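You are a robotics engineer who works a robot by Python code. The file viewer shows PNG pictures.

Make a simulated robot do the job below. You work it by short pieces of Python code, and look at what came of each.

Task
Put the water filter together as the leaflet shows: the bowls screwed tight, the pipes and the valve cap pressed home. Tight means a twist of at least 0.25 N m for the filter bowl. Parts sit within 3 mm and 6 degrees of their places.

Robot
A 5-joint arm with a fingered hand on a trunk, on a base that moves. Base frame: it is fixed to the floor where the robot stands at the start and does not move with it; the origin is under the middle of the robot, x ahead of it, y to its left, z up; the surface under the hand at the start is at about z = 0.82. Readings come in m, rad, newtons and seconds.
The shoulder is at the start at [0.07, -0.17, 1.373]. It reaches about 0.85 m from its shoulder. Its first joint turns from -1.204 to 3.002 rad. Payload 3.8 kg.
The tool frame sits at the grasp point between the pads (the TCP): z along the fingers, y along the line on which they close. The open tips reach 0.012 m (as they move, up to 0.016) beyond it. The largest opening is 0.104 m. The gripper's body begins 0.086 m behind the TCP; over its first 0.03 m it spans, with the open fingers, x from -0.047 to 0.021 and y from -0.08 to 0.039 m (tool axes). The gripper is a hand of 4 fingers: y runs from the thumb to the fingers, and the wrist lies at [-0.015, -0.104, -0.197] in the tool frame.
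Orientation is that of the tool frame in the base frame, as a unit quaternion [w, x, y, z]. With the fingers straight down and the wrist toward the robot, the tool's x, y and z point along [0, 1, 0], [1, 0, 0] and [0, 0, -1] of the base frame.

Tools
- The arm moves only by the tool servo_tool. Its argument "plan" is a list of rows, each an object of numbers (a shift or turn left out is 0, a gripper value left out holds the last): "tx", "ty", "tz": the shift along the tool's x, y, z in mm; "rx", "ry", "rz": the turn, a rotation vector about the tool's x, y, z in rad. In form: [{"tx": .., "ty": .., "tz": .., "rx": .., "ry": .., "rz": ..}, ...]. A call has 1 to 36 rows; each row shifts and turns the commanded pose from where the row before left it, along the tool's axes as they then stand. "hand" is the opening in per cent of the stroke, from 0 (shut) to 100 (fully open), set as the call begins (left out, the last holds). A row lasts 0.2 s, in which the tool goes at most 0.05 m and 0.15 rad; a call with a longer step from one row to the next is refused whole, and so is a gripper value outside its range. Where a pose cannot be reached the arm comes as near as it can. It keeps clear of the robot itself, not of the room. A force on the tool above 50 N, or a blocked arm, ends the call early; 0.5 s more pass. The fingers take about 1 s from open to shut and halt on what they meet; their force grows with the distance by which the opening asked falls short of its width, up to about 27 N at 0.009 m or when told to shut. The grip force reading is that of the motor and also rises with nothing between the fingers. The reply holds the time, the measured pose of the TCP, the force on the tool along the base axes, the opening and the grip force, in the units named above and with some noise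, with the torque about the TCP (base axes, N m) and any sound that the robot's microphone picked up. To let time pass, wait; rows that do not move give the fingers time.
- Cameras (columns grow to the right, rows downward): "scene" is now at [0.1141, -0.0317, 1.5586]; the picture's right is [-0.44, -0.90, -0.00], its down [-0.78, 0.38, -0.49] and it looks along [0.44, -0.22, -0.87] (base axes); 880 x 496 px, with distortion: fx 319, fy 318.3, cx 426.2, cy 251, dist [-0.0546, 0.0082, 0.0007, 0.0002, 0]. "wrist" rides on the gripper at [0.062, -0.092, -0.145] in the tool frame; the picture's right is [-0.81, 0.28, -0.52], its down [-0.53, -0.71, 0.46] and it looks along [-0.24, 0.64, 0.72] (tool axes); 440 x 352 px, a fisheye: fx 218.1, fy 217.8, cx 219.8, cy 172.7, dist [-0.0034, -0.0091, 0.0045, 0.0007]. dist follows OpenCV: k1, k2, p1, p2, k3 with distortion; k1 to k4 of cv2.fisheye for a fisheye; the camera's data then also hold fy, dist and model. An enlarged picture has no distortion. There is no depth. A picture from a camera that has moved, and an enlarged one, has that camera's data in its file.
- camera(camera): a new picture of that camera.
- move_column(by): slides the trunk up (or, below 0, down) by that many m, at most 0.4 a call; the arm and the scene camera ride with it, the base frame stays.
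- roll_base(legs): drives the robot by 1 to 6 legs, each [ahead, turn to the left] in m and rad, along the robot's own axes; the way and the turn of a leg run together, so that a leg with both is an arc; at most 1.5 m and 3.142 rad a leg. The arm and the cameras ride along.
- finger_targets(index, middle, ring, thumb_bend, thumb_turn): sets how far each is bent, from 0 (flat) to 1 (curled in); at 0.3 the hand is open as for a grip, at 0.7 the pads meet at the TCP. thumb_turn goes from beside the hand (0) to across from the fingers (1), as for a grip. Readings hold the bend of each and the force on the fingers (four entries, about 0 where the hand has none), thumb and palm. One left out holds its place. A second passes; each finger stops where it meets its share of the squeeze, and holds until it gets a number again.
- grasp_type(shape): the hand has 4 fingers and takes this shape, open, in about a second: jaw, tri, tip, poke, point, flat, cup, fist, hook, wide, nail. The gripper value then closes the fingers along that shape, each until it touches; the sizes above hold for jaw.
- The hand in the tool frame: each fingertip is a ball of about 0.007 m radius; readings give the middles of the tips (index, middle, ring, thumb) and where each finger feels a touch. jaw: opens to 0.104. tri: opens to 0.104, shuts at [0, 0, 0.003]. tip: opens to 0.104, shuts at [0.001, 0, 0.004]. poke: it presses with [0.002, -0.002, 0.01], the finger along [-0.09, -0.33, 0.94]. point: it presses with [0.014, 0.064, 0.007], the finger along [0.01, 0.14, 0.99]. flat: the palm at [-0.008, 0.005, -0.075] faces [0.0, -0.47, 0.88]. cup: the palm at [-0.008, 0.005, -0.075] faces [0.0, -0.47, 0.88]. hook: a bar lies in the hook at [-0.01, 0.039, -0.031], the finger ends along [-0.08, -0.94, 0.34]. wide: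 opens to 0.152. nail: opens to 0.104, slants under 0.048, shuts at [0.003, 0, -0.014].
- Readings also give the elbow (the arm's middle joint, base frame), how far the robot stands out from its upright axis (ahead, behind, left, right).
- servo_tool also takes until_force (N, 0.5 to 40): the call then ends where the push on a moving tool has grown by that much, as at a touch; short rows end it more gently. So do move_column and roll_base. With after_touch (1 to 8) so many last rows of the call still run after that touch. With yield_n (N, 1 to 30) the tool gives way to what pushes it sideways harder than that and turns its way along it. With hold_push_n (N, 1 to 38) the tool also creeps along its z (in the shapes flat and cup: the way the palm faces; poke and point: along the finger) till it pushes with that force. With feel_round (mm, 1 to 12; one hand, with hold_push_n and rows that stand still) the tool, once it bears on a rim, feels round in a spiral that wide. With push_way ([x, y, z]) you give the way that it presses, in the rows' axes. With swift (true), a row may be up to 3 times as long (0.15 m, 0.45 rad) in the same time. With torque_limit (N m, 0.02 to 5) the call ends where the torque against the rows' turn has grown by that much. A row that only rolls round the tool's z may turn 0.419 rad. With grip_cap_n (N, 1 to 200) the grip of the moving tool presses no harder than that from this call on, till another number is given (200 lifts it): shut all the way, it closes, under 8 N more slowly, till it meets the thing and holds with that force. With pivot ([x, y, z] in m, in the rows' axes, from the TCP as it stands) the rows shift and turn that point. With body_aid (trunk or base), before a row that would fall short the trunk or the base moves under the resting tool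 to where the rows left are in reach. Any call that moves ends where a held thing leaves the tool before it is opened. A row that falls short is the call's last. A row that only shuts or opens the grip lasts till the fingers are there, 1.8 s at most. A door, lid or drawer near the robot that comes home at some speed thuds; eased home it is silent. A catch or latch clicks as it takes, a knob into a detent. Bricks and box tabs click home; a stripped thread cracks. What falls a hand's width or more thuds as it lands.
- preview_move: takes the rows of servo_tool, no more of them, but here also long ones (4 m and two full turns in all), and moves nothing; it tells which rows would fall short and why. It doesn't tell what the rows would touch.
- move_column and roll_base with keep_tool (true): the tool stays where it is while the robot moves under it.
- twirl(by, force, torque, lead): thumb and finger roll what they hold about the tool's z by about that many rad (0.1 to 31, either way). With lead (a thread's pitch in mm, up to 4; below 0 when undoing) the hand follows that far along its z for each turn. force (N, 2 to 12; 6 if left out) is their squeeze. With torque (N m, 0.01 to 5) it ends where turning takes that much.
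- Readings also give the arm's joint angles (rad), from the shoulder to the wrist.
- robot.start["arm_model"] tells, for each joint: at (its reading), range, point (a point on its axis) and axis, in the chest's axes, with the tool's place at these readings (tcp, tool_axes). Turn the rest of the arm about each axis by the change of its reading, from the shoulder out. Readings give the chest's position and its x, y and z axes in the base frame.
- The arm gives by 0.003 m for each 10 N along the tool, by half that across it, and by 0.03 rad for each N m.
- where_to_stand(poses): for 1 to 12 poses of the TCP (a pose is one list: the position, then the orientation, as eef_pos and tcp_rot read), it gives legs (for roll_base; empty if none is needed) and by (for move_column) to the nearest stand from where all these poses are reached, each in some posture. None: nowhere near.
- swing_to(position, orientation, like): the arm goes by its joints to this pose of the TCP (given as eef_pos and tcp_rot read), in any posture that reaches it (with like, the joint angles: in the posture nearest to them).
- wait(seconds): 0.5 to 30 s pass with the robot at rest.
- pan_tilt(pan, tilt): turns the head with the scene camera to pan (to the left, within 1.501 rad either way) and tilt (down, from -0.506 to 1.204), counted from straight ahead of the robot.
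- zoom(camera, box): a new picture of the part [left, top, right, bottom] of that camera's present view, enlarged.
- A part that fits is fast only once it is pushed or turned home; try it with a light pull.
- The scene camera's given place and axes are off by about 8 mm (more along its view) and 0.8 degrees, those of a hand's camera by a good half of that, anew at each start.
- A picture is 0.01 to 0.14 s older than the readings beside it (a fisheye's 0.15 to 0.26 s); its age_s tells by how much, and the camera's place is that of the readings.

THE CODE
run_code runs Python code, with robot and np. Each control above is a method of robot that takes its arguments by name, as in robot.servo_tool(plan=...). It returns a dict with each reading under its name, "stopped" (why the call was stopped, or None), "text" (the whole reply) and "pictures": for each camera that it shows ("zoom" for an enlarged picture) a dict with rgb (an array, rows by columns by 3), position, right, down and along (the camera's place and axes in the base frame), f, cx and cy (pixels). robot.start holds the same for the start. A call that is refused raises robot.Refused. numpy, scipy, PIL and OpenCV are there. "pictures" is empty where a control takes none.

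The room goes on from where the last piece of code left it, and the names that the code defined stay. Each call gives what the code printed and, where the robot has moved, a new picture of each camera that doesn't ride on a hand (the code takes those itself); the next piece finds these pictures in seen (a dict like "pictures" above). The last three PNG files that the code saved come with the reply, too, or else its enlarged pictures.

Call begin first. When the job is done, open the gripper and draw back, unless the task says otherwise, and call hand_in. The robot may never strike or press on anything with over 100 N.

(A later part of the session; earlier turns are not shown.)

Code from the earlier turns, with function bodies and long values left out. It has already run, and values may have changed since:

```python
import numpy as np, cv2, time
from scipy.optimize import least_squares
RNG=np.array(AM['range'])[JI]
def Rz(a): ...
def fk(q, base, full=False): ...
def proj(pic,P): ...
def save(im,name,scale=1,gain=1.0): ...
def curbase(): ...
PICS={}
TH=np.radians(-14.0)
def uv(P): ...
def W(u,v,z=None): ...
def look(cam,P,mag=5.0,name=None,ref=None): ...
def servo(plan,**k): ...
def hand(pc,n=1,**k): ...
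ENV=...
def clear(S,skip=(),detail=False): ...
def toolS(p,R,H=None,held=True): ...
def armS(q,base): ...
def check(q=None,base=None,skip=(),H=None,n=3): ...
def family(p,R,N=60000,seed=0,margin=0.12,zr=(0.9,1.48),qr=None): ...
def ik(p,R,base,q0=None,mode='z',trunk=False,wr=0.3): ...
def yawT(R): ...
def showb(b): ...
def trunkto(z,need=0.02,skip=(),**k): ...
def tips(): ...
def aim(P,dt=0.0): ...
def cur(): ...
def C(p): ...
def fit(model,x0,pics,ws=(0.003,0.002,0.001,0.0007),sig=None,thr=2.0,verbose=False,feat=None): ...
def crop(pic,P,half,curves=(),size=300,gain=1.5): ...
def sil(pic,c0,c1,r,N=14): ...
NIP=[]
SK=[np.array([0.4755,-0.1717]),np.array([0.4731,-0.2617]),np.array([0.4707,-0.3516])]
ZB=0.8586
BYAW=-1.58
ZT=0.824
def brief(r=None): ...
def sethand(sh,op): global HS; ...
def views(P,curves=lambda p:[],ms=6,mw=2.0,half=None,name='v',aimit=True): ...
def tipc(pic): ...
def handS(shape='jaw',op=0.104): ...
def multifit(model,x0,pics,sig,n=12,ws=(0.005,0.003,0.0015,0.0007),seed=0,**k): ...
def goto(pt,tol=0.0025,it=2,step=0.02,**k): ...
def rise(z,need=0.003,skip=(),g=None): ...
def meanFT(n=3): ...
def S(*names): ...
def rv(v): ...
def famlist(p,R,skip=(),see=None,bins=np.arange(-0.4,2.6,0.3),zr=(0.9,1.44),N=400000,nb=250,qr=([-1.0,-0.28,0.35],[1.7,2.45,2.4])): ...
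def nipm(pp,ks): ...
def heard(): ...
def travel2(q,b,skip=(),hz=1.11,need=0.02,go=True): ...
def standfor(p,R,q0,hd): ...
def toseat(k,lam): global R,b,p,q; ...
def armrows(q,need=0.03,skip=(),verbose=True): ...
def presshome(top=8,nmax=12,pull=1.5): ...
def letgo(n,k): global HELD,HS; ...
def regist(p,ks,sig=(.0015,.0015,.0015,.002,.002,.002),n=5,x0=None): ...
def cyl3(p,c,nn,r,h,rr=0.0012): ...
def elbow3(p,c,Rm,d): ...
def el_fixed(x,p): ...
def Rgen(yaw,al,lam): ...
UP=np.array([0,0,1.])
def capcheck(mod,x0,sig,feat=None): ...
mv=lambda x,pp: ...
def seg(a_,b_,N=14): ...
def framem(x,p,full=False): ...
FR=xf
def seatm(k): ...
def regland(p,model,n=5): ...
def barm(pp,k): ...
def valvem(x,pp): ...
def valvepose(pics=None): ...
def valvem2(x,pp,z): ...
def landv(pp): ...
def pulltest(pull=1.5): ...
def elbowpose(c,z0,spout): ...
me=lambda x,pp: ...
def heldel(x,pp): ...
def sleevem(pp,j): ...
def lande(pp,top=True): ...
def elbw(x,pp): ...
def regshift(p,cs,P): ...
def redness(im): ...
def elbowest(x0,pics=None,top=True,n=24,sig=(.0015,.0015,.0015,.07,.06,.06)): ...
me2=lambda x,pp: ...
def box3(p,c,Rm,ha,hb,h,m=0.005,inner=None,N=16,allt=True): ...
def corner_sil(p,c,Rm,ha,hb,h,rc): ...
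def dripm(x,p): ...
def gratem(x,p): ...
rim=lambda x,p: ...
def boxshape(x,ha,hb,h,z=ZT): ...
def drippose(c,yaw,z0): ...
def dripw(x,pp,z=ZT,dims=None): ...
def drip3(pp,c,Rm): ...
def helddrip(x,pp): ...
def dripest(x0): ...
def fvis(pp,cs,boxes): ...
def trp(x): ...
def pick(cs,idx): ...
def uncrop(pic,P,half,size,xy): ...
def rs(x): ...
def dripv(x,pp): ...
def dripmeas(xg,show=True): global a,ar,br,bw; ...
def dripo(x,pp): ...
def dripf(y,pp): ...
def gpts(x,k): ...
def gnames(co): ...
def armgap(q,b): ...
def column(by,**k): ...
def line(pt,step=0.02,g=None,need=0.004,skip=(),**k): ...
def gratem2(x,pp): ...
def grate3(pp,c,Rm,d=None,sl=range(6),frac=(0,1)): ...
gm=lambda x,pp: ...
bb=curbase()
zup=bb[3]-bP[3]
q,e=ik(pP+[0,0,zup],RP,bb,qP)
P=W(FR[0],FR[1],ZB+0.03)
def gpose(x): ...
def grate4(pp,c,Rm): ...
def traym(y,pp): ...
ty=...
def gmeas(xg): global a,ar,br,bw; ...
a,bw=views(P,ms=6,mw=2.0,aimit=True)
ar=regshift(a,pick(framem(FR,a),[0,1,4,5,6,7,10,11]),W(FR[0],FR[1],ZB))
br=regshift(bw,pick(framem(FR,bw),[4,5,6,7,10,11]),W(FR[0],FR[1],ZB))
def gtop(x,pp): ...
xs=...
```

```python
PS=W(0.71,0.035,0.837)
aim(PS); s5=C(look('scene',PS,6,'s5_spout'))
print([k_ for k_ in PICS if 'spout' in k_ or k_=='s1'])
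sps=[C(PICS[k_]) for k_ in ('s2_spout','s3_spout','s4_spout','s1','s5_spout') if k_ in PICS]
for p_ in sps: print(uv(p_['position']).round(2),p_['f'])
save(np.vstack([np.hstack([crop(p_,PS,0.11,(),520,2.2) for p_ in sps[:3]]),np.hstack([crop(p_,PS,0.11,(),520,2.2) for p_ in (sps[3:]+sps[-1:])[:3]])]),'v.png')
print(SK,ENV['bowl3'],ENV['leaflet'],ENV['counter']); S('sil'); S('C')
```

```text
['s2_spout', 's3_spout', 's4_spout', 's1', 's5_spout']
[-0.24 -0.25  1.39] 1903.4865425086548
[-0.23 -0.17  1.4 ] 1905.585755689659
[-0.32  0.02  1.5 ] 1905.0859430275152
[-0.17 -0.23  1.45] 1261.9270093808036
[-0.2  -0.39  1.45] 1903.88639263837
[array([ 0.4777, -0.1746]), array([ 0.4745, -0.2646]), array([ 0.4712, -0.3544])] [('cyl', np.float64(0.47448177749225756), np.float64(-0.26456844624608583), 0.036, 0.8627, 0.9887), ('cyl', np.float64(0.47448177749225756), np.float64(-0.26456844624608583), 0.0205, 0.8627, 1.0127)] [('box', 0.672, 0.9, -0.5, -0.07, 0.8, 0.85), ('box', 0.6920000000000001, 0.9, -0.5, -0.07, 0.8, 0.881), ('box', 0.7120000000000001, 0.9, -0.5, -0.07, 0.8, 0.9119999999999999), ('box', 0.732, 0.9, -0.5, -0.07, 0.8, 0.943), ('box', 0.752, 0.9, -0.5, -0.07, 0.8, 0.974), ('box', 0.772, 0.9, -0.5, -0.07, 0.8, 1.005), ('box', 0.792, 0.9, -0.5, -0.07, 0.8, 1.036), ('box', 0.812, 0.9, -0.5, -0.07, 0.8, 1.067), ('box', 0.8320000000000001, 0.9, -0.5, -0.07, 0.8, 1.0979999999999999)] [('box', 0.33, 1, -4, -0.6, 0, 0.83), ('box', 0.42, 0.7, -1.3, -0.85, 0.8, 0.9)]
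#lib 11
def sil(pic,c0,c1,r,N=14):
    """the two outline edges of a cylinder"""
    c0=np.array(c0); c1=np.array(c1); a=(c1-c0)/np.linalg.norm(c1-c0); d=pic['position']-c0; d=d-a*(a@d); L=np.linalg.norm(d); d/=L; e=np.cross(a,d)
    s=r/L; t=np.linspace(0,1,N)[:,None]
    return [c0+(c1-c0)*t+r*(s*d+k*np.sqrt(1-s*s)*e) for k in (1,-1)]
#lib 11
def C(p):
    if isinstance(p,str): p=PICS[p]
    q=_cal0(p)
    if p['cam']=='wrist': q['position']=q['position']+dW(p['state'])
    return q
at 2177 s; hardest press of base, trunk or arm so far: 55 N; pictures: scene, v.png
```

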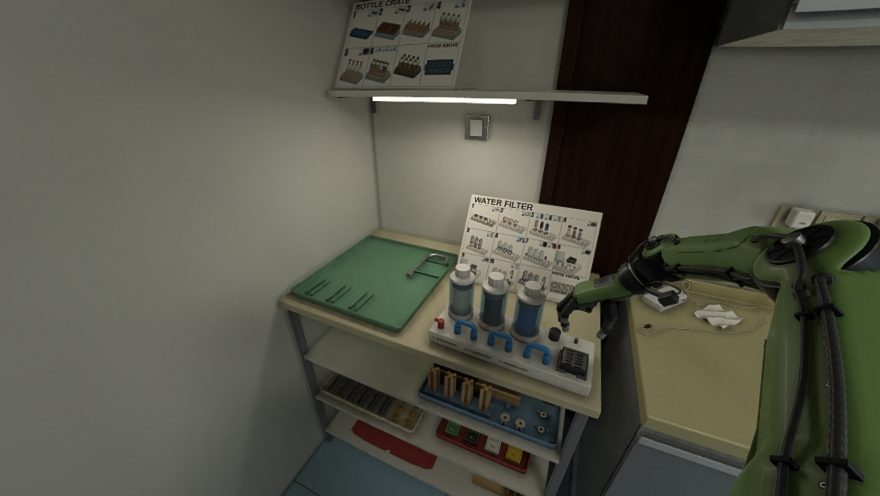

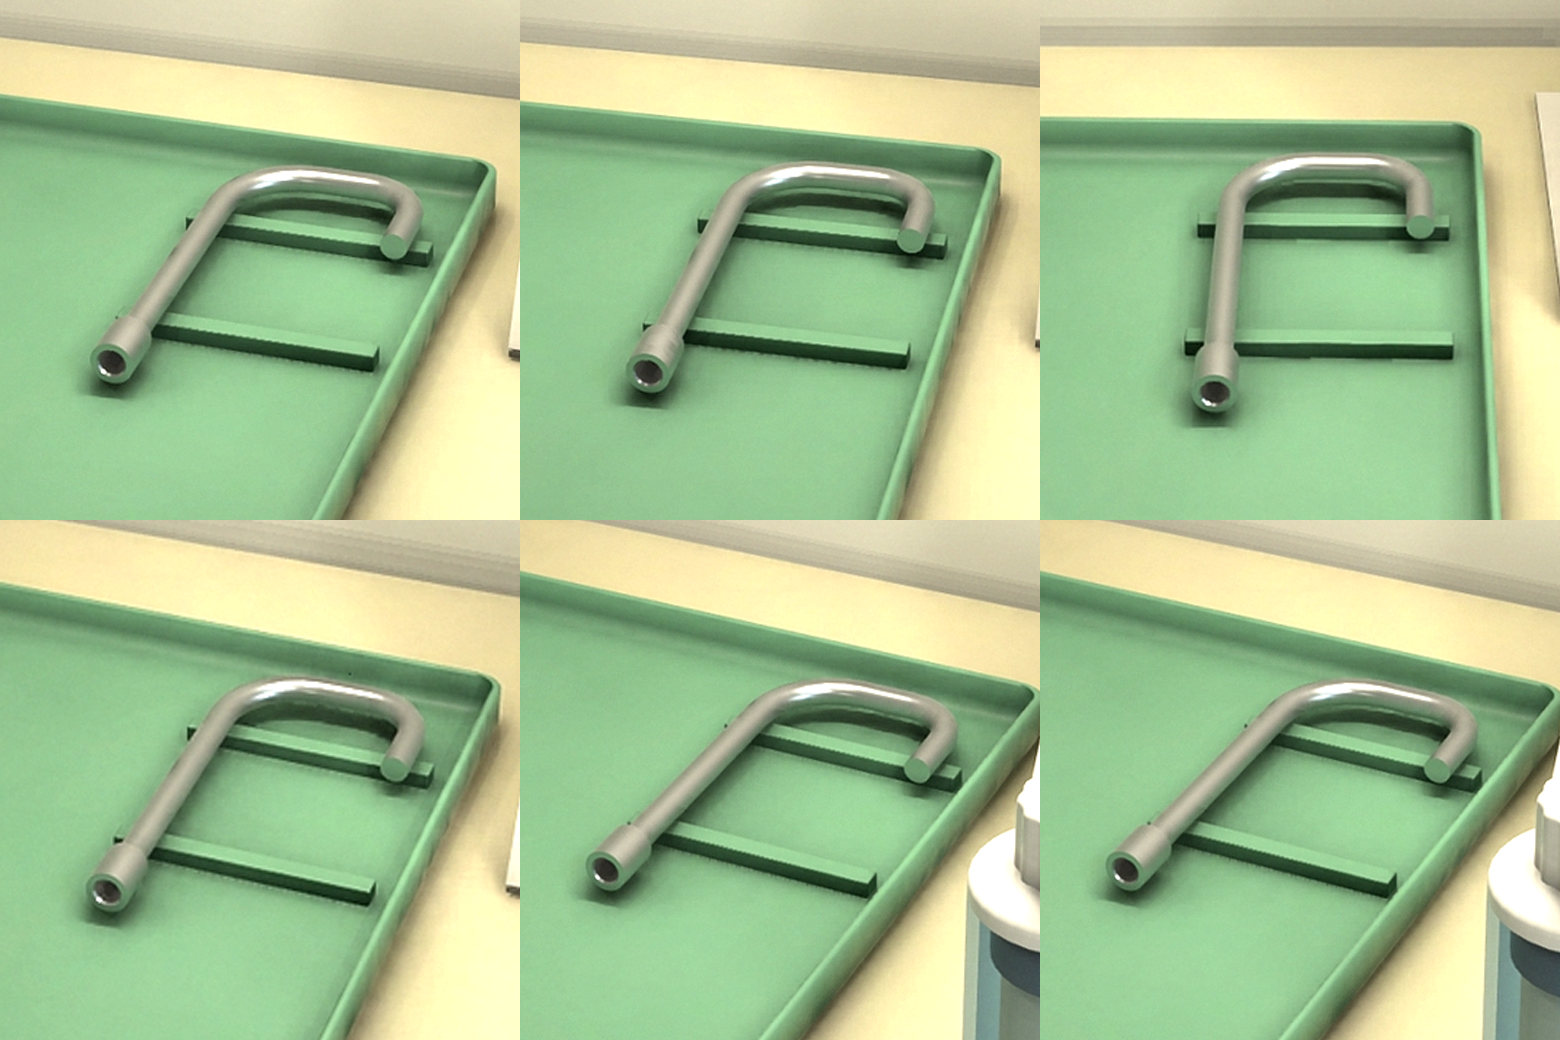

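```python
def tri3(obs,P0):
    s_=least_squares(lambda X:np.concatenate([proj(p_,X)[0]-xy for p_,xy in obs]),P0); return s_.x,np.abs(s_.fun).max()
mo=[(108,362),(127,371),(174,392),(104,371),(83,352)]; ou=[(394,247),(390,240),(380,227),(393,248),(397,248)]
for L_ in (mo,ou):
    X,e=tri3([(p_,uncrop(p_,PS,0.11,520,xy)) for p_,xy in zip(sps,L_)],PS); print(uv(X).round(4),e)
def tubesil(pp,Cl,r):
    T=np.gradient(Cl,axis=0); T/=np.linalg.norm(T,axis=1)[:,None]; d=pp['position']-Cl; d-=T*(d*T).sum(1)[:,None]; Ln=np.linalg.norm(d,axis=1)[:,None]; d/=Ln; e=np.cross(T,d); s=r/Ln
    return [Cl+r*(s*d+k*np.sqrt(1-s*s)*e) for k in (1,-1)]
def spline(SD,n=10):
    """centre line in the spout frame (e1 to the outlet, e3 up from the socket's mouth): main, bend, bar, bend, stub"""
    r,rs,ls,H,D,Rb,Ho=SD; t=np.linspace(0,np.pi/2,n); z=lambda x_,z_:np.c_[x_,np.zeros(len(x_)),z_]
    return [z(np.zeros(3*n),np.linspace(ls+0.005,H-Rb,3*n)),z(Rb-Rb*np.cos(t),H-Rb+Rb*np.sin(t)),z(np.linspace(Rb,D-Rb,n),np.full(n,H)),z(D-Rb+Rb*np.sin(t),H-Rb+Rb*np.cos(t)),z(np.full(n,D),np.linspace(H-Rb,Ho+0.002,n))]
def ring3(c,Rm,r,n=24):
    t=np.linspace(0,2*np.pi,n); return c+r*(np.cos(t)[:,None]*Rm[:,0]+np.sin(t)[:,None]*Rm[:,1])
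def spoutm(pp,c,Rm,SD_=None,parts=range(5),ends=True):
    SD_=SD if SD_ is None else SD_; r,rs,ls,H,D,Rb,Ho=SD_; o=[]; Ls=spline(SD_)
    for i in parts: o+=tubesil(pp,c+Ls[i]@Rm.T,r)
    o+=sil(pp,c+Rm[:,2]*0.002,c+Rm[:,2]*(ls-0.002),rs,10)
    if ends: o+=[ring3(c,Rm,rs),ring3(c+Rm@[D,0,Ho],Rm,r,18)]
    return o
RS0=np.c_[W(0,-1,0),[0,0,-1.],W(1,0,0)]
def spose(x): return W(*x[:3]),Rz(x[3])@rv(W(x[4],x[5],0))@RS0
Xm=uv(tri3([(p_,uncrop(p_,PS,0.11,520,xy)) for p_,xy in zip(sps,mo)],PS)[0]); Xo=uv(X)
SD=np.array([0.0062,0.009,0.022,0.175,0.082,0.025,Xo[0]-Xm[0]])
xs0=np.r_[Xm,0,0,0]
save(np.hstack([crop(p_,PS,0.11,spoutm(p_,*spose(xs0)),750,2.2) for p_ in (sps[2],sps[4])]),'v.png')
```

```text
[0.6114 0.0675 0.8391] 1.6689561025394255
[ 0.7376 -0.016   0.8377] 4.069178344489131
at 2177 s; hardest press of base, trunk or arm so far: 55 N; pictures: v.png
```

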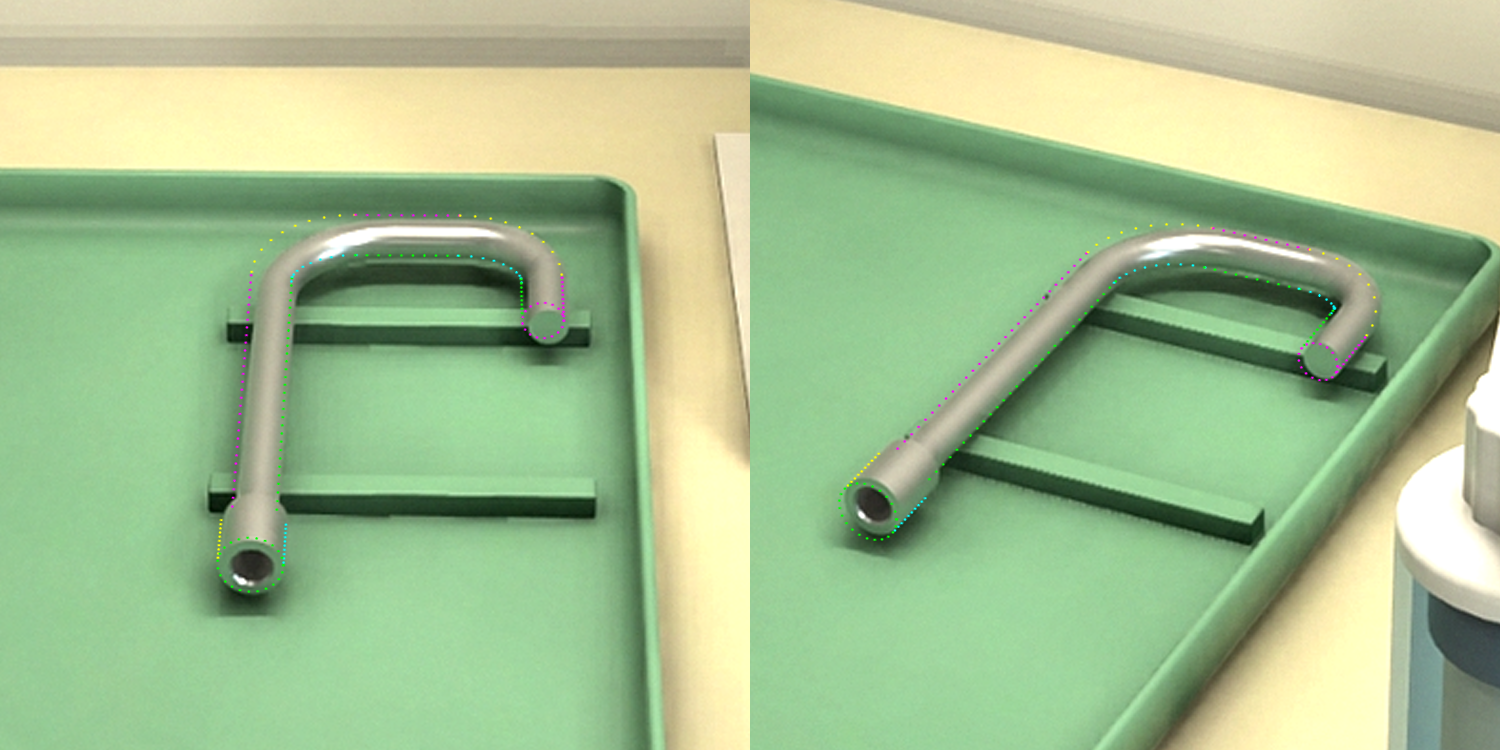

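```python
def spline(SD,n=10):
    r,rs,ls,H,D,Rb,Ho,Rc=SD; t=np.linspace(0,np.pi/2,n); z=lambda x_,z_:np.c_[x_,np.zeros(len(x_)),z_]
    return [z(np.zeros(3*n),np.linspace(ls+0.008,H-Rb,3*n)),z(Rb-Rb*np.cos(t),H-Rb+Rb*np.sin(t)),z(np.linspace(Rb,D-Rc,n),np.full(n,H)),z(D-Rc+Rc*np.sin(t),H-Rc+Rc*np.cos(t)),z(np.full(n,D),np.linspace(H-Rc,Ho+0.002,n))]
def spoutm(pp,c,Rm,SD_=None,parts=range(5),ends=True):
    SD_=SD if SD_ is None else SD_; r,rs,ls,H,D,Rb,Ho,Rc=SD_; o=[]; Ls=spline(SD_)
    for i in parts: o+=tubesil(pp,c+Ls[i]@Rm.T,r)
    o+=sil(pp,c+Rm[:,2]*0.002,c+Rm[:,2]*(ls-0.002),rs,10)
    if ends: o+=[ring3(c,Rm,rs),ring3(c+Rm@[D,0,Ho],Rm,r,18)]
    return o
for i,p_ in enumerate(sps): p_['i']=i
def sj(x,pp):
    i=pp['i']; return spoutm(pp,*spose(np.r_[x[2*i],x[2*i+1],0.8385,x[10],0,0]),x[11:19])
x0_=np.r_[np.tile(Xm[:2],5),-0.01,0.0057,0.009,0.022,0.173,0.082,0.03,0.126,0.024]
xj=multifit(sj,x0_,sps,np.r_[[.001]*10,.005,.0002,.0002,.001,.001,.001,.002,.001,.002],n=4,ws=(0.004,0.002,0.001,0.0006)); print(xj.round(4),fit.info)
SD=xj[11:19].copy(); XS=np.r_[xj[0:10:2].mean(),xj[1:10:2].mean(),0.8385,xj[10],0,0]; print(XS)
save(np.hstack([crop(p_,PS,0.11,sj(xj,p_),750,2.2) for p_ in (sps[2],sps[4])]),'v.png')
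```

```text
[ 0.6106  0.0667  0.6109  0.0669  0.611   0.0671  0.6112  0.0671  0.6153  0.068  -0.0097  0.0059  0.0089  0.022   0.1699  0.082   0.0304  0.1248  0.0175] inl 0.75 med 0.11mm
[ 0.6118  0.0672  0.8385 -0.0097  0.      0.    ]
at 2177 s; hardest press of base, trunk or arm so far: 55 N; pictures: v.png
```

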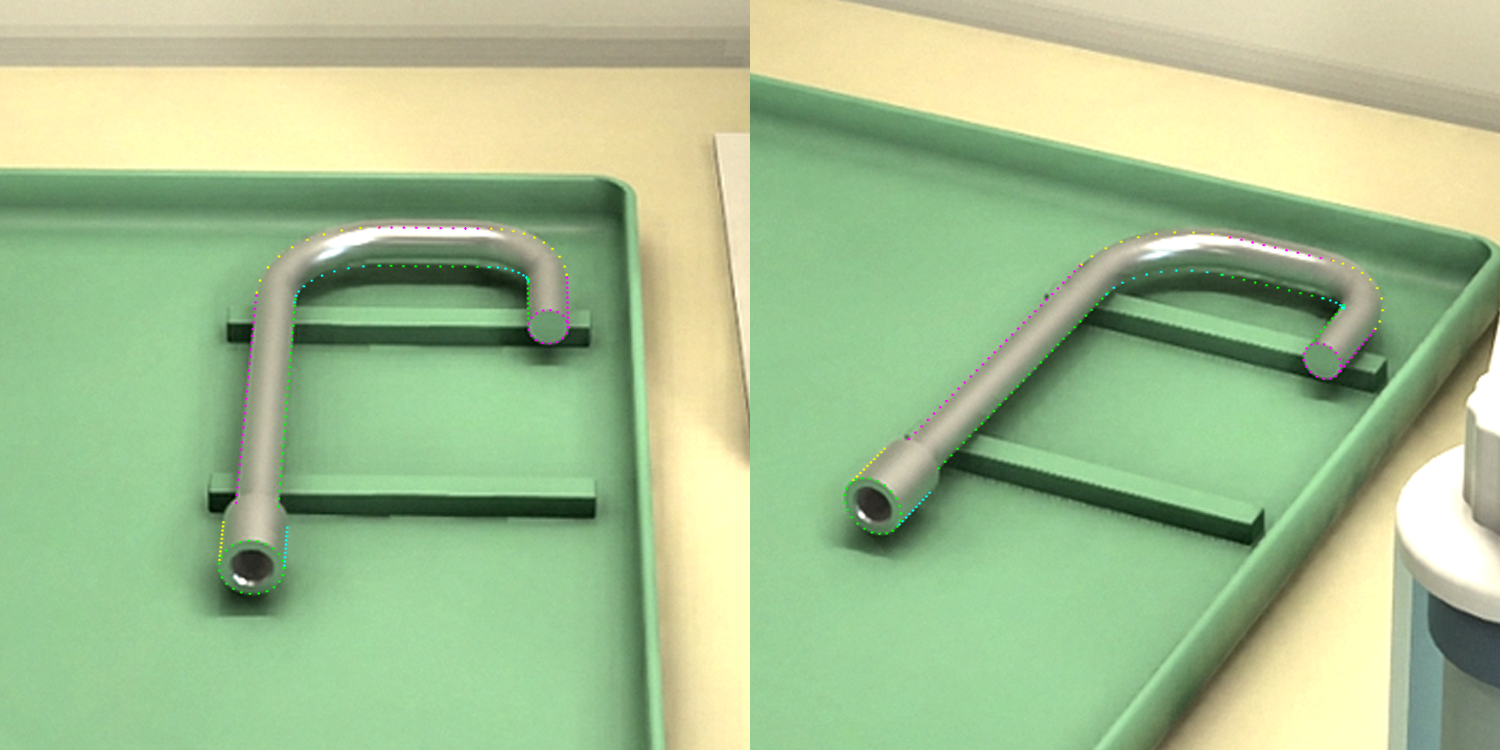

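```python
x0_=xj.copy(); x0_[14]=0.1745; x0_[16]=0.032; x0_[18]=0.023
xj=multifit(sj,x0_,sps,np.r_[[.0003]*10,.002,.0001,.0001,.001,.0005,.0005,.001,.0005,.001],n=3,ws=(0.0015,0.001,0.0006)); print(xj.round(4),fit.info)
SD=xj[11:19].copy(); XS=np.r_[xj[0:8:2].mean(),xj[1:8:2].mean(),0.8385,xj[10],0,0]; print(XS)
def railm(x,pp):
    o=[]; d=xj[2*pp['i']:2*pp['i']+2]-XS[:2]; L=lambda u_,v_,z_:W(u_+d[0],v_+d[1],z_); w_,h_=x[2],x[3]
    for uc in x[:2]:
        o+=[seg(L(uc+w_/2,0.055,ZT+h_),L(uc+w_/2,-0.003,ZT+h_)),seg(L(uc-w_/2,0.055,ZT+h_),L(uc-w_/2,-0.003,ZT+h_)),seg(L(uc-w_/2,0.055,ZT),L(uc-w_/2,-0.003,ZT))]
    return o
xr=multifit(railm,np.array([0.662,0.751,0.008,0.008]),sps,[.002,.002,.001,.001],n=6); print(xr.round(4),fit.info)
save(np.hstack([crop(p_,PS,0.11,sj(xj,p_)+railm(xr,p_),750,2.2) for p_ in (sps[2],sps[4])]),'v.png')
Ls=spline(SD,40); pts=np.vstack(Ls); wts=np.concatenate([np.full(len(l_),np.linalg.norm(np.diff(l_,axis=0),axis=1).sum()/len(l_)) for l_ in Ls])*SD[0]**2
pts=np.vstack([pts,[0,0,0.012]]); wts=np.r_[wts,0.024*(SD[1]**2-0.0053**2*0.6)]
SCOM=(pts*wts[:,None]).sum(0)/wts.sum(); print(SCOM,wts.sum()*np.pi*1e6)
```

```text
[ 0.6108  0.0667  0.611   0.0669  0.6109  0.0671  0.6111  0.0671  0.6152  0.0681 -0.0098  0.006   0.0089  0.022   0.175   0.082   0.0364  0.1248  0.025 ] inl 0.83 med 0.10mm
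[ 0.6109  0.067   0.8385 -0.0098  0.      0.    ]
[ 0.6568  0.7468 -0.      0.0072] inl 1.00 med 0.09mm
[0.0223 0.     0.1108] 32.49040391013481
at 2177 s; hardest press of base, trunk or arm so far: 55 N; pictures: v.png
```

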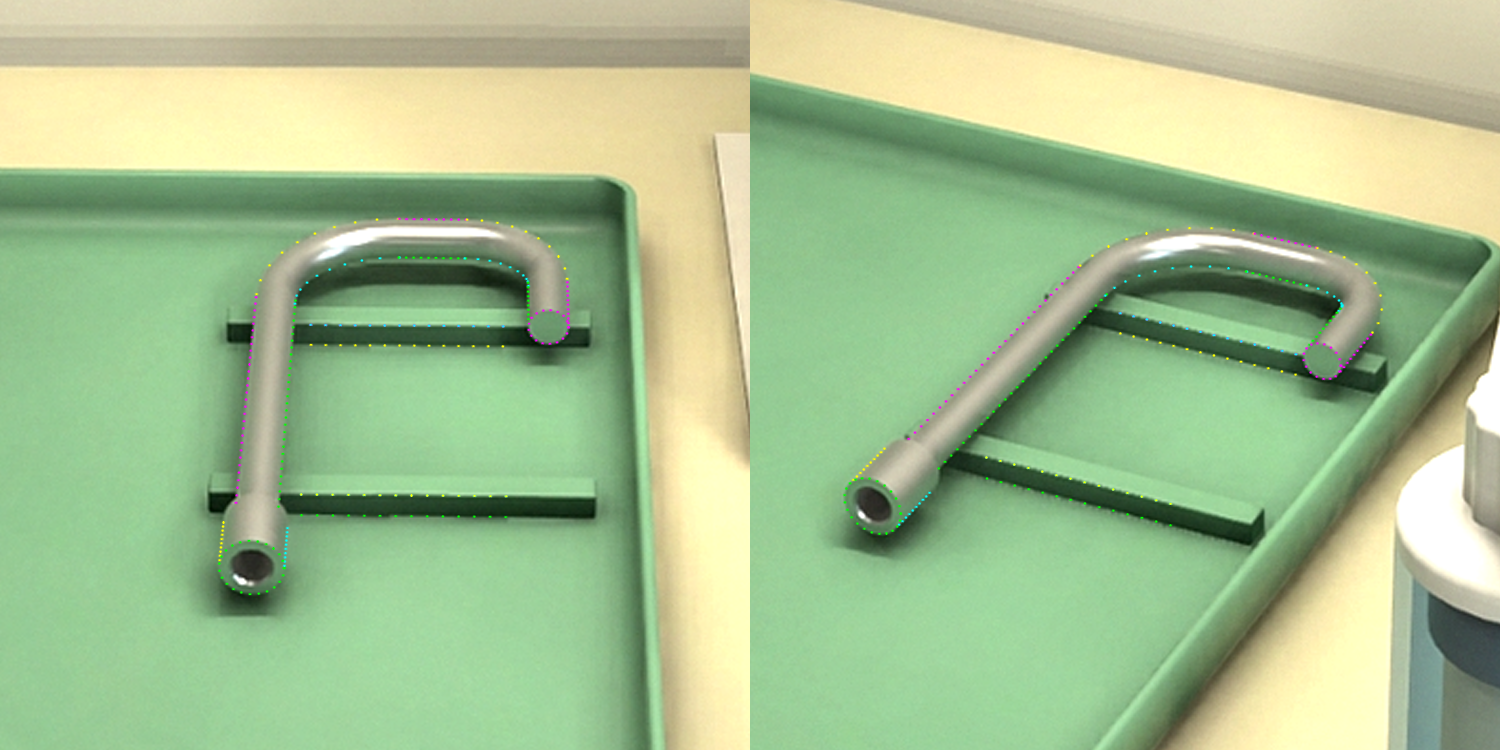

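```python
ENV['srails']=[('box',0.657,0.665,-0.028,0.080,ZT,ZT+0.008),('box',0.747,0.755,-0.028,0.080,ZT,ZT+0.008)]
for k_ in ('ringA','ringB','ringC','cream','black','blue'): pass
RSF=Rz(TH+np.radians(BYAW))@np.c_[[-1,0,0],[0,-1,0],[0,0,1.]]; CSF=W(*NIP[8],ZB)
def gripT(kind,s,beta,sg,al=0):
    """tool pose in the spout frame"""
    b_=np.radians(beta); y=np.array([sg,0,0.]); z=np.array([0,np.cos(b_),-np.sin(b_)]); Rt=np.c_[np.cross(y,z),y,z]
    Rt=rv([0,0,np.radians(al)])@Rt
    c=np.array([0 if kind=='A' else SD[4]/2,0,s]); return c-Rt@[0,0,0.0035],Rt
def reach(p,R,skip=(),N=60000):
    F=family(p,R,zr=(0.85,1.46),N=N,qr=([-1.05,-0.28,0.3],[2.4,2.45,2.4])); best_=None
    for x in F[:120]:
        q,b=x[:5],x[5:]; ac=clear(armS(q,b)[0],skip,1)[0]; jm=min((q-RNG[:,0]).min(),(RNG[:,1]-q).min(),q[2]-0.25)
        sc=min(ac[1],0.06)*20+min(jm,0.4)*2
        if best_ is None or sc>best_[0]: best_=(sc,q,b,ac)
    return 'none' if best_ is None else '%d %s %s %s'%(len(F),best_[1].round(2),showb(best_[2]),best_[3])
cs,Rs_=spose(XS)
for sg in (-1,1):
  for beta in (0,20,35,50,65,90):
    t_,Rt=gripT('A',0.115,beta,sg); H_=handS('tri',0.03)
    pk=(cs+Rs_@t_,Rs_@Rt); pl=(CSF+RSF@t_,RSF@Rt)
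    print('sg',sg,'beta',beta)
    print('   pick ',clear(toolS(*pk,H_,False),('spout',),1),reach(*pk,skip=('spout',)))
    print('   place',clear(toolS(*pl,H_,False),(),1),reach(*pl))
```

```text
sg -1 beta 0
   pick  [('srails', 0.0076)] 118 [-0.76  2.18  0.81  1.18  1.74] u -0.028 v -0.056 hd 56.0 z 0.957 ('leaflet', -0.0016)
   place [('bowl2', -0.0395)] 2691 [-0.26  1.62  1.76 -1.58  0.26] u -0.149 v 0.010 hd 24.4 z 1.054 ('bowl3', -0.0123)
sg -1 beta 20
   pick  [('srails', 0.0073)] 17 [-0.89  1.77  0.52  1.5   1.76] u 0.009 v -0.062 hd 73.2 z 1.061 ('leaflet', -0.0275)
   place [('bowl2', -0.0214)] 3120 [-0.68  0.95  1.13 -1.39  1.07] u -0.178 v -0.213 hd 71.6 z 1.447 ('bowl3', 0.021)
sg -1 beta 35
   pick  [('table', 0.0059)] none
   place [('bowl2', 0.0045)] 3689 [-0.46  1.07  1.05 -0.99  0.88] u -0.206 v -0.082 hd 50.5 z 1.434 ('bowl2', 0.0521)
sg -1 beta 50
   pick  [('table', 0.0043)] none
   place [('bowl2', 0.0334)] 5103 [-0.65  1.03  1.81 -1.41  1.16] u -0.072 v -0.221 hd 45.8 z 1.449 ('bowl2', 0.0802)
sg -1 beta 65
   pick  [('wallB', -0.007)] none
   place [('bowl2', 0.0609)] 6998 [-0.73  0.94  2.08 -1.53  1.43] u -0.013 v -0.359 hd 54.2 z 1.456 ('bowl2', 0.1095)
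sg -1 beta 90
   pick  [('table', -0.0415)] none
   place [('bowl2', 0.0804)] 9539 [-0.9   1.19  0.66  0.41  1.86] u -0.128 v -0.003 hd 45.6 z 1.451 ('bowl2', 0.1565)
sg 1 beta 0
   pick  [('srails', 0.0066)] 27 [ 0.62  0.7   0.57 -1.68  2.08] u 0.004 v 0.037 hd 60.8 z 1.317 ('wallB', 0.155)
   place [('bowl2', -0.0181)] none
sg 1 beta 20
   pick  [('srails', 0.0063)] none
   place [('bowl2', -0.0217)] 12 [ 0.15  0.77  0.47 -1.86 -2.59] u 0.013 v -0.021 hd 41.5 z 1.438 ('bowl3', 0.0226)
sg 1 beta 35
   pick  [('srails', 0.0048)] none
   place [('bowl2', -0.0052)] 12 [ 0.37  0.74  0.39 -1.82 -2.75] u -0.027 v -0.071 hd 39.0 z 1.458 ('bowl3', 0.0579)
sg 1 beta 50
   pick  [('srails', 0.002)] none
   place [('bowl2', 0.0097)] none
sg 1 beta 65
   pick  [('wallB', -0.0035)] none
   place [('bowl2', 0.0319)] 1 [ 0.81  0.96  0.3  -1.88  2.85] u -0.056 v 0.035 hd 27.4 z 1.333 ('bowl2', 0.1022)
sg 1 beta 90
   pick  [('table', -0.0715)] none
   place [('bowl2', 0.0517)] 167 [-0.88  2.29  1.01  1.48  0.93] u 0.005 v -0.922 hd 85.9 z 1.153 ('cabinet', 0.1394)
at 2177 s; hardest press of base, trunk or arm so far: 55 N; pictures: none, as the robot has not moved
```

```python
H_=handS('tri',0.03)
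for beta,al in ((-10,0),(-20,0),(-10,10),(-10,-10),(-20,10),(0,15)):
    t_,Rt=gripT('A',0.108,beta,-1,al); pk=(cs+Rs_@t_,Rs_@Rt)
    print(beta,al,uv(pk[1][:,2]).round(2),clear(toolS(*pk,H_,False),('spout',),1),reach(*pk,skip=('spout',),N=200000))
c2=W(0.476,0.289,ZT+0.013); R2=Rz(-np.pi/2)@RS0
for beta,al in ((-10,0),(-20,0),(-10,10),(45,0),(50,0),(55,0),(60,0)):
    t_,Rt=gripT('A',0.108,beta,-1,al); pk=(c2+R2@t_,R2@Rt)
    print('relaid',beta,al,uv(pk[1][:,2]).round(2),clear(toolS(*pk,H_,False),('spout',),2),reach(*pk,skip=('spout',),N=100000))
```

```text
-10 0 [ 0.17 -0.   -0.98] [('table', 0.0096)] 1530 [-0.76  2.22  1.17  0.69  1.65] u -0.022 v -0.108 hd 54.9 z 1.023 ('leaflet', 0.0295)
-20 0 [ 0.34 -0.   -0.94] [('table', 0.0083)] 3429 [-0.7   2.16  1.53  0.37  1.32] u 0.010 v 0.034 hd 41.1 z 1.072 ('leaflet', 0.0528)
-10 10 [ 0.18  0.17 -0.97] [('table', 0.0081)] 1437 [-0.72  1.83  1.23  0.38  1.56] u 0.010 v -0.269 hd 75.6 z 1.120 ('leaflet', 0.0118)
-10 -10 [ 0.17 -0.17 -0.97] [('table', 0.0057)] 738 [-0.92  2.33  1.2   0.66  1.58] u -0.016 v -0.013 hd 46.7 z 1.081 ('leaflet', 0.0537)
-20 10 [ 0.34  0.16 -0.93] [('table', 0.0081)] 2924 [-0.72  1.83  1.23  0.22  1.48] u -0.017 v -0.291 hd 77.6 z 1.114 ('leaflet', 0.0385)
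0 15 [ 0.    0.26 -0.97] [('leaflet', -0.0205)] 574 [-0.64  1.83  0.73  0.92  1.76] u -0.019 v -0.318 hd 83.6 z 1.008 ('leaflet', -0.021)
relaid -10 0 [ 0.   -0.17 -0.98] [('table', 0.0081), ('rails', 0.0168)] 2013 [ 0.21  0.67  0.85 -1.28  1.5 ] u -0.049 v -0.274 hd 101.7 z 1.411 ('wallL', 0.1329)
relaid -20 0 [ 0.   -0.34 -0.94] [('table', 0.0068), ('rails', 0.0175)] 1201 [ 0.21  0.67  0.85 -1.46  1.45] u -0.015 v -0.268 hd 105.7 z 1.405 ('wallL', 0.0984)
relaid -10 10 [ 0.17 -0.17 -0.97] [('table', 0.0066), ('rails', 0.0178)] 2911 [-0.64  0.89  1.61 -1.29  1.92] u -0.116 v 0.035 hd 87.4 z 1.385 ('trayrim', 0.1234)
relaid 45 0 [-0.    0.71 -0.71] [('table', 0.0033), ('rails', 0.0034)] 20751 [-0.52  1.26  0.95  0.03  2.67] u -0.319 v -0.088 hd 83.1 z 1.231 ('trayrim', 0.0744)
relaid 50 0 [-0.    0.77 -0.64] [('rails', -0.0004), ('table', 0.0028)] 21689 [-0.84  2.24  2.18 -1.03 -2.69] u -0.066 v -0.178 hd 67.3 z 1.079 ('trayrim', 0.0606)
relaid 55 0 [-0.    0.82 -0.57] [('rails', -0.0035), ('table', 0.0023)] 22167 [-0.76  2.25  1.54 -0.36 -2.65] u -0.235 v -0.236 hd 67.0 z 0.981 ('trayrim', 0.046)
relaid 60 0 [-0.    0.87 -0.5 ] [('rails', -0.0044), ('table', -0.0005)] 22272 [-0.8   2.06  0.72  0.24 -2.64] u -0.349 v -0.307 hd 82.4 z 0.875 ('trayrim', 0.0305)
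at 2177 s; hardest press of base, trunk or arm so far: 55 N; pictures: none, as the robot has not moved
```

```python
HS=handS('tri',0.035)
t1,Rt1=gripT('A',0.108,-15,-1,-4); pk1=(cs+Rs_@t1,Rs_@Rt1)
see=[cs+Rs_@[0,0,s_] for s_ in (0.0,0.05,0.09)]
print('pick'); FL1=famlist(*pk1,skip=('spout',),see=see,bins=np.array([1.5,1.8,2.0,2.15,2.3,2.45]))
pd1=(c2+R2@t1,R2@Rt1); see2=[c2+R2@[0,0,s_] for s_ in (0.0,0.05,0.09)]+[c2+R2@[0.082,0,0.13]]
print('put'); FL2=famlist(*pd1,skip=('spout',),see=see2,bins=np.array([-0.3,0,0.3,0.5,0.7,0.9,1.2,1.6,2.4]))
t2,Rt2=gripT('A',0.108,45,-1,0); pk2=(c2+R2@t2,R2@Rt2)
print('pick2'); FL3=famlist(*pk2,skip=('spout',),see=see2,bins=np.array([-0.3,0,0.3,0.5,0.7,0.9,1.2,1.6,2.4]))
pl=(CSF+RSF@t2,RSF@Rt2); see3=[CSF+[0,0,z_] for z_ in (0.005,0.03,0.07)]
print('place',clear(toolS(*pl,handS('tri',0.03),False),(),2)); FL4=famlist(*pl,skip=(),see=see3,bins=np.array([-0.3,0,0.3,0.5,0.7,0.9,1.2,1.6,2.4]),zr=(0.9,1.42))
```

```text
pick
0 sc 2.70 [-0.94  1.78  1.01  0.61  1.26] u -0.059 v -0.010 hd 64.4 z 1.184 ('leaflet', 0.0511) vis 0.051
1 sc 2.77 [-0.9   1.98  1.21  0.5   1.35] u -0.034 v -0.016 hd 56.1 z 1.152 ('leaflet', 0.0512) vis 0.051
2 sc 2.84 [-0.87  2.11  1.08  0.68  1.44] u -0.060 v -0.014 hd 53.1 z 1.081 ('leaflet', 0.0512) vis 0.056
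3 sc 2.90 [-0.84  2.23  1.04  0.74  1.56] u -0.062 v -0.058 hd 52.8 z 1.025 ('leaflet', 0.0512) vis 0.060
4 sc 2.78 [-0.9   2.31  1.03  0.62  1.77] u -0.033 v -0.220 hd 63.0 z 1.030 ('leaflet', 0.0512) vis 0.063
put
0 sc 2.46 [ 0.09  0.63  1.44 -1.6   1.18] u -0.099 v -0.090 hd 77.5 z 1.340 ('wallL', 0.1155) vis -0.002
1 sc 2.53 [ 0.68  0.76  1.04 -1.61  0.71] u -0.263 v -0.104 hd 72.5 z 1.163 ('wallL', 0.1155) vis 0.001
2 sc 2.35 [ 0.88  0.9   0.73 -1.48  0.56] u -0.322 v -0.096 hd 76.8 z 1.112 ('wallL', 0.1155) vis -0.006
3 sc 2.00 [ 1.08  1.22  0.7  -1.65  0.4 ] u -0.325 v -0.113 hd 89.9 z 0.965 ('trayrim', 0.1148) vis -0.016
4 sc 1.14 [ 1.06  1.62  0.52 -1.74  0.52] u -0.200 v -0.293 hd 122.6 z 0.901 ('trayrim', 0.106) vis -0.040
pick2
0 sc 3.18 [ 1.29 -0.04  0.67 -0.99  1.02] u -0.239 v -0.302 hd 40.8 z 0.953 ('trayrim', 0.0605) vis 0.041
1 sc 3.25 [ 1.04  0.04  0.86 -0.93  1.05] u -0.222 v -0.310 hd 45.9 z 1.050 ('trayrim', 0.0635) vis 0.032
2 sc 3.25 [-0.08  0.45  1.09 -0.11  1.59] u -0.114 v -0.042 hd 60.4 z 1.434 ('trayrim', 0.0744) vis 0.035
3 sc 3.25 [-0.13  0.66  1.13 -0.19  1.86] u -0.170 v -0.075 hd 69.0 z 1.385 ('trayrim', 0.0744) vis 0.034
4 sc 3.25 [-0.25  0.83  1.39 -0.4   2.08] u -0.173 v -0.110 hd 72.6 z 1.317 ('trayrim', 0.0744) vis 0.031
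5 sc 3.19 [-0.48  1.19  1.29 -0.4   2.63] u -0.221 v -0.205 hd 87.9 z 1.251 ('trayrim', 0.0744) vis 0.037
6 sc 3.21 [-0.54  1.3   1.45 -0.33  2.62] u -0.241 v -0.083 hd 73.9 z 1.220 ('trayrim', 0.0744) vis 0.053
7 sc 2.98 [-0.89  2.28  1.32 -0.14 -2.73] u -0.292 v -0.174 hd 63.4 z 1.019 ('trayrim', 0.0744) vis 0.063
place [('bowl2', 0.0179), ('cap1', 0.0483)]
0 sc 1.64 [ 0.57  0.5   1.95 -1.67 -0.52] u 0.009 v 0.035 hd -11.7 z 1.151 ('bowl2', 0.0602) vis -0.012
1 sc 2.26 [ 0.65  0.7   1.66 -1.59 -0.36] u -0.124 v -0.004 hd 5.6 z 1.139 ('bowl2', 0.0643) vis -0.009
2 sc 2.30 [ 0.55  0.8   1.64 -1.59 -0.2 ] u -0.165 v -0.057 hd 14.7 z 1.162 ('bowl2', 0.0643) vis -0.008
3 sc 2.23 [-0.24  0.98  1.57 -1.47  0.77] u -0.179 v -0.259 hd 47.2 z 1.395 ('bowl2', 0.0643) vis -0.011
4 sc 1.99 [-0.7   1.22  1.87 -1.32  1.06] u -0.035 v -0.087 hd 29.6 z 1.393 ('bowl2', 0.0643) vis -0.021
5 sc 2.09 [ 1.5   2.19  0.69 -1.33 -0.96] u -0.210 v -0.011 hd 82.2 z 0.909 ('bowl2', 0.0643) vis -0.015
at 2177 s; hardest press of base, trunk or arm so far: 55 N; pictures: none, as the robot has not moved
```

```python
def spoutenv(c,Rm):
    Ls=spline(SD,8); Pn=uv(c+np.vstack(Ls+[[[0,0,0.004],[0,0,0.012],[0,0,0.02]]])@Rm.T)
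    return [('box',p_[0]-0.007,p_[0]+0.007,p_[1]-0.007,p_[1]+0.007,p_[2]-0.007,p_[2]+0.007) for p_ in Pn[::2]]
ENV['spout']=spoutenv(cs,Rs_)
sc,q1_,b1_=FL1[2][:3]
rise(1.11); sethand('tri',0.035); brief()
travel2(q1_,b1_,hz=1.13,need=0.03); brief()
bb=curbase(); zup=bb[3]-b1_[3]; q,e=ik(pk1[0]+[0,0,zup],pk1[1],bb,q1_); print(q.round(2),e,yawT(fk(q,bb)[1]),yawT(pk1[1]),zup)
```

```text
stop: None | uvz [ 0.4094 -0.4751  1.1105] zT [ 0.  0. -1.] yaw 89.1 F [0.2, 0.06, -0.19] T [0.0, 0.0, -0.03] op 0.0347 g 0.0 ff [0.1, 0.0, 0.0, 0.1, 0.0] q [-0.84  2.03  1.04  0.98  1.48] u -0.318 v -0.476 hd 48.8 z 1.351
Traceback (most recent call last):
  File "code330", line 7, in <module>
    travel2(q1_,b1_,hz=1.13,need=0.03); brief()
    ~~~~~~~^^^^^^^^^^^^^^^^^^^^^^^^^^^
RuntimeError: travel2: [('TAD', -0.003), ('ATD', -0.003), ('TDA', -0.003), ('ADT', 0.011), ('DAT', 0.011), ('DTA', 0.011)]
at 2181 s; hardest press of base, trunk or arm so far: 55 N; pictures: scene
```

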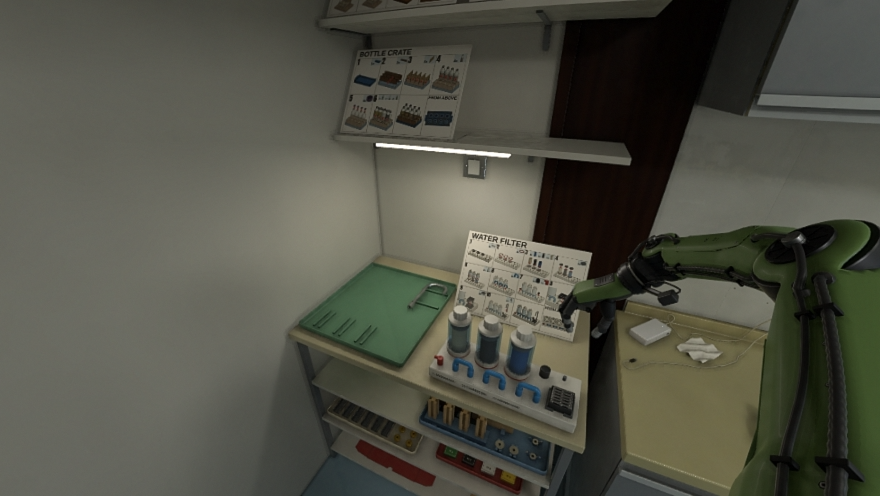

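```python
qh,e=ik(pk1[0]+W(-0.06,0.0,0),pk1[1],b1_,q1_); print(qh.round(2),e)
travel2(qh,b1_,hz=1.075,need=0.035); brief()
bb=curbase(); zup=bb[3]-b1_[3]; q,e=ik(pk1[0]+[0,0,zup],pk1[1],bb,q1_); print(q.round(2),e,yawT(fk(q,bb)[1]),yawT(pk1[1]),zup); print(check())
```

```text
[-0.85  2.09  1.09  1.03  0.92] 3.076990673792765e-16
travel TAD 0.044
stop: None | uvz [0.6582 0.0615 1.0781] zT [ 0.246  0.091 -0.965] yaw 124.1 F [0.3, 0.5, -0.2] T [0.03, -0.05, -0.01] op 0.0347 g 0.0 ff [0.0, 0.0, 0.1, 0.0, 0.1] q [-0.85  2.09  1.09  1.03  0.93] u -0.061 v -0.016 hd 53.0 z 1.317
[-0.87  2.11  1.08  0.66  1.45] 1.8788004177074214e-14 88.65689912645286 89.43649564117769 0.23646829530140212
{'hand': [('shelf', 0.0827), ('leaflet', 0.1603), ('wallB', 0.2062)], 'arm': [('shelf', 0.0399), ('leaflet', 0.1836)], 'body': [('table', 0.0987)]}
at 2192 s; hardest press of base, trunk or arm so far: 55 N; pictures: scene
```

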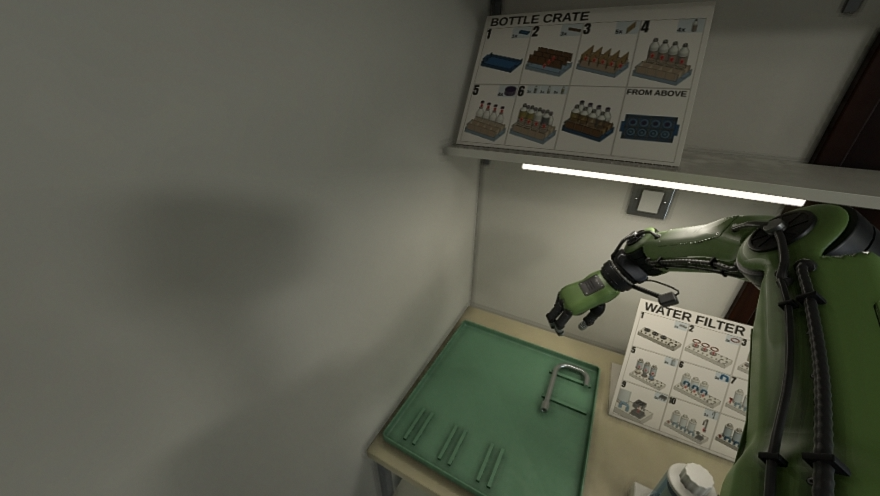

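```python
trunkto(b1_[3]+0.11,need=0.03); zup=curbase()[3]-b1_[3]
g1_=pk1[1].T@UP
goto(pk1[0]+[0,0,zup],g=g1_,need=0.02,tol=0.0015,it=3); brief()
column(pk1[0][2]+0.04-cur()[0][2],until_force=3); brief()
PS=cs+Rs_@[0.03,0,0.09]
a,bw=views(PS,ms=3.5,mw=1.6,aimit=True)
def sflat(x,pp): return spoutm(pp,*spose(np.r_[x[0],x[1],0.838,x[2],0,0]))
xf=multifit(sflat,XS[[0,1,3]],[a],[.002,.002,.01],n=8,ws=(0.003,0.0015,0.0006)); print(xf.round(4),fit.info)
save(np.hstack([crop(a,PS,0.11,sflat(xf,a)+tipc(a),750,2.2),crop(bw,PS,0.11,sflat(xf,bw)+tipc(bw),750,2.)]),'v.png')
```

```text
stop: None | uvz [0.7187 0.0659 0.9535] zT [ 0.252 -0.07  -0.965] yaw 88.9 F [0.4, 0.0, 0.7] T [0.0, 0.02, -0.01] op 0.0347 g 0.0 ff [0.1, 0.0, 0.1, 0.0, 0.1] q [-0.87  2.12  1.07  0.68  1.46] u -0.059 v -0.015 hd 53.1 z 1.191
stop: None | uvz [0.7173 0.0687 0.882 ] zT [ 0.252 -0.072 -0.965] yaw 88.9 F [-0.5, 0.5, 0.7] T [-0.01, 0.04, -0.02] op 0.0347 g 0.1 ff [0.0, 0.0, 0.0, 0.0, 0.1] q [-0.87  2.12  1.08  0.67  1.46] u -0.059 v -0.013 hd 53.1 z 1.120
[ 0.6166  0.0685 -0.0091] inl 0.70 med 0.13mm
at 2202 s; hardest press of base, trunk or arm so far: 55 N; pictures: scene, v.png
```

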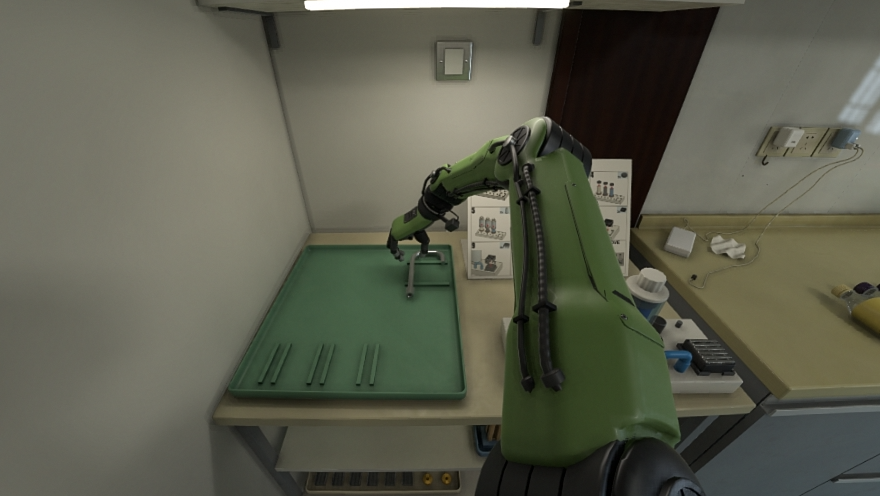

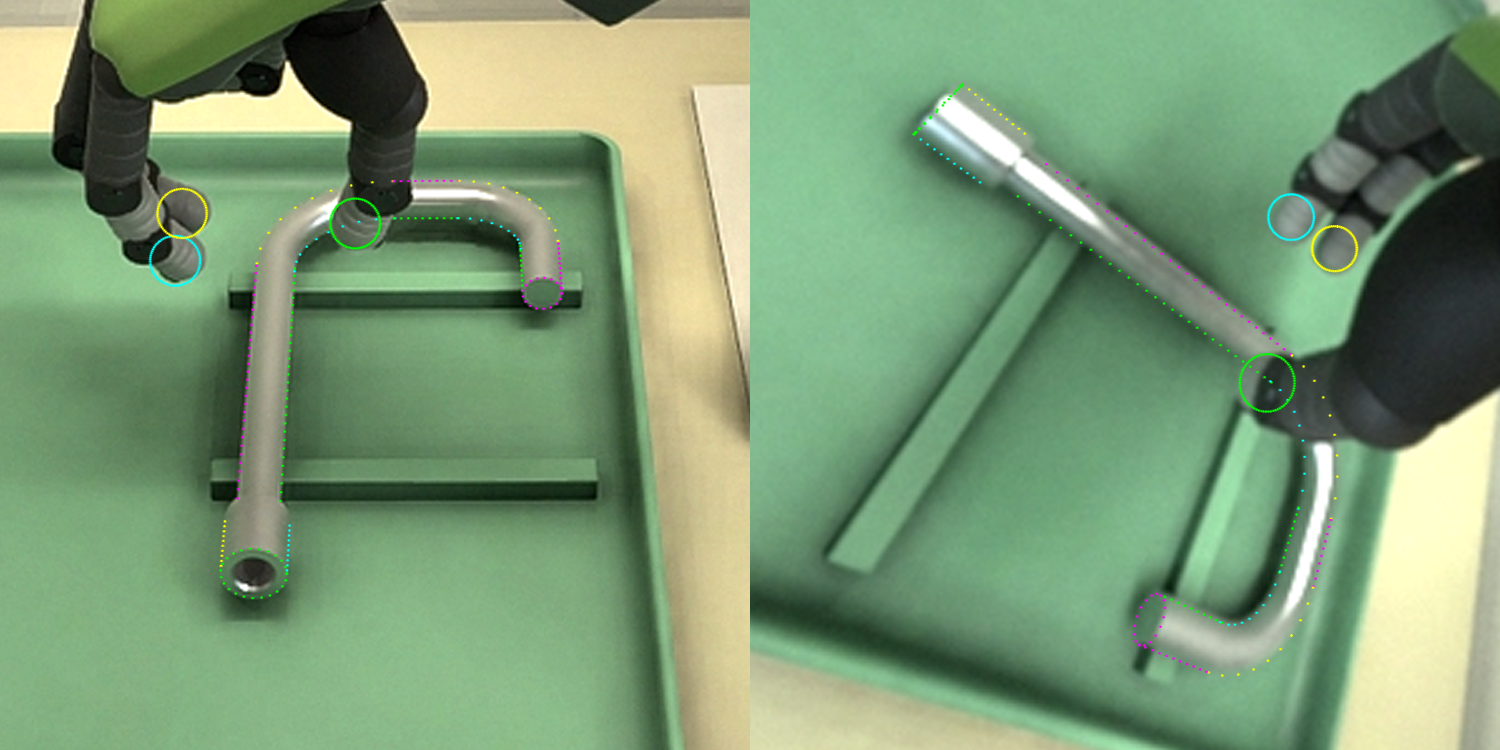

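```python
XS=np.r_[xf[0],xf[1],0.838,xf[2],0,0]; cs,Rs_=spose(XS); pk1=(cs+Rs_@t1,Rs_@Rt1)
def shiftenv(k_,du,dv): ENV[k_]=[(s_[0],s_[1]+du,s_[2]+du,s_[3]+dv,s_[4]+dv,*s_[5:]) for s_ in ENV[k_]]
for k_ in ('srails','rails','trayrim'): shiftenv(k_,0.005,0.0013)
ENV['spout']=spoutenv(cs,Rs_)
goto(pk1[0]+[0,0,0.04],g=g1_,need=0.01,tol=0.001,it=3); brief()
hand(28,2)
column(pk1[0][2]+0.01-cur()[0][2],until_force=3); meanFT(2)
column(pk1[0][2]-cur()[0][2],until_force=2); meanFT(2); brief(); print(uv(pk1[0]))
PG=cs+Rs_@[0,0,0.108]
a,bw=views(PG,ms=6,mw=2.5,aimit=True)
save(np.hstack([crop(a,PG,0.045,sflat(xf,a)+tipc(a),750,2.2),crop(bw,PG,0.045,sflat(xf,bw)+tipc(bw),750,2.)]),'v.png')
print([uv(t_).round(4) for t_ in tips()])
```

```text
stop: None | uvz [0.7235 0.0694 0.8815] zT [ 0.251 -0.088 -0.964] yaw 86.0 F [-0.4, -0.2, 0.0] T [-0.02, -0.02, 0.04] op 0.0347 g 0.0 ff [0.0, 0.1, 0.0, 0.0, 0.0] q [-0.88  2.13  1.07  0.65  1.51] u -0.059 v -0.013 hd 53.1 z 1.120
stop: None | uvz [0.7237 0.0681 0.8417] zT [ 0.251 -0.086 -0.964] yaw 86.2 F [0.33, 0.15, 0.51] T [0.04, 0.03, -0.02] op 0.0292 g 0.0 ff [0.0, 0.1, 0.0, 0.1, 0.0] q [-0.88  2.13  1.07  0.65  1.5 ] u -0.060 v -0.014 hd 53.1 z 1.079
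[0.7237 0.0677 0.8414]
[array([0.7177, 0.0889, 0.8348]), array([0.735 , 0.0889, 0.8385]), array([0.7331, 0.0651, 0.9015]), array([0.722 , 0.0454, 0.8398])]
at 2212 s; hardest press of base, trunk or arm so far: 55 N; pictures: scene, v.png
```

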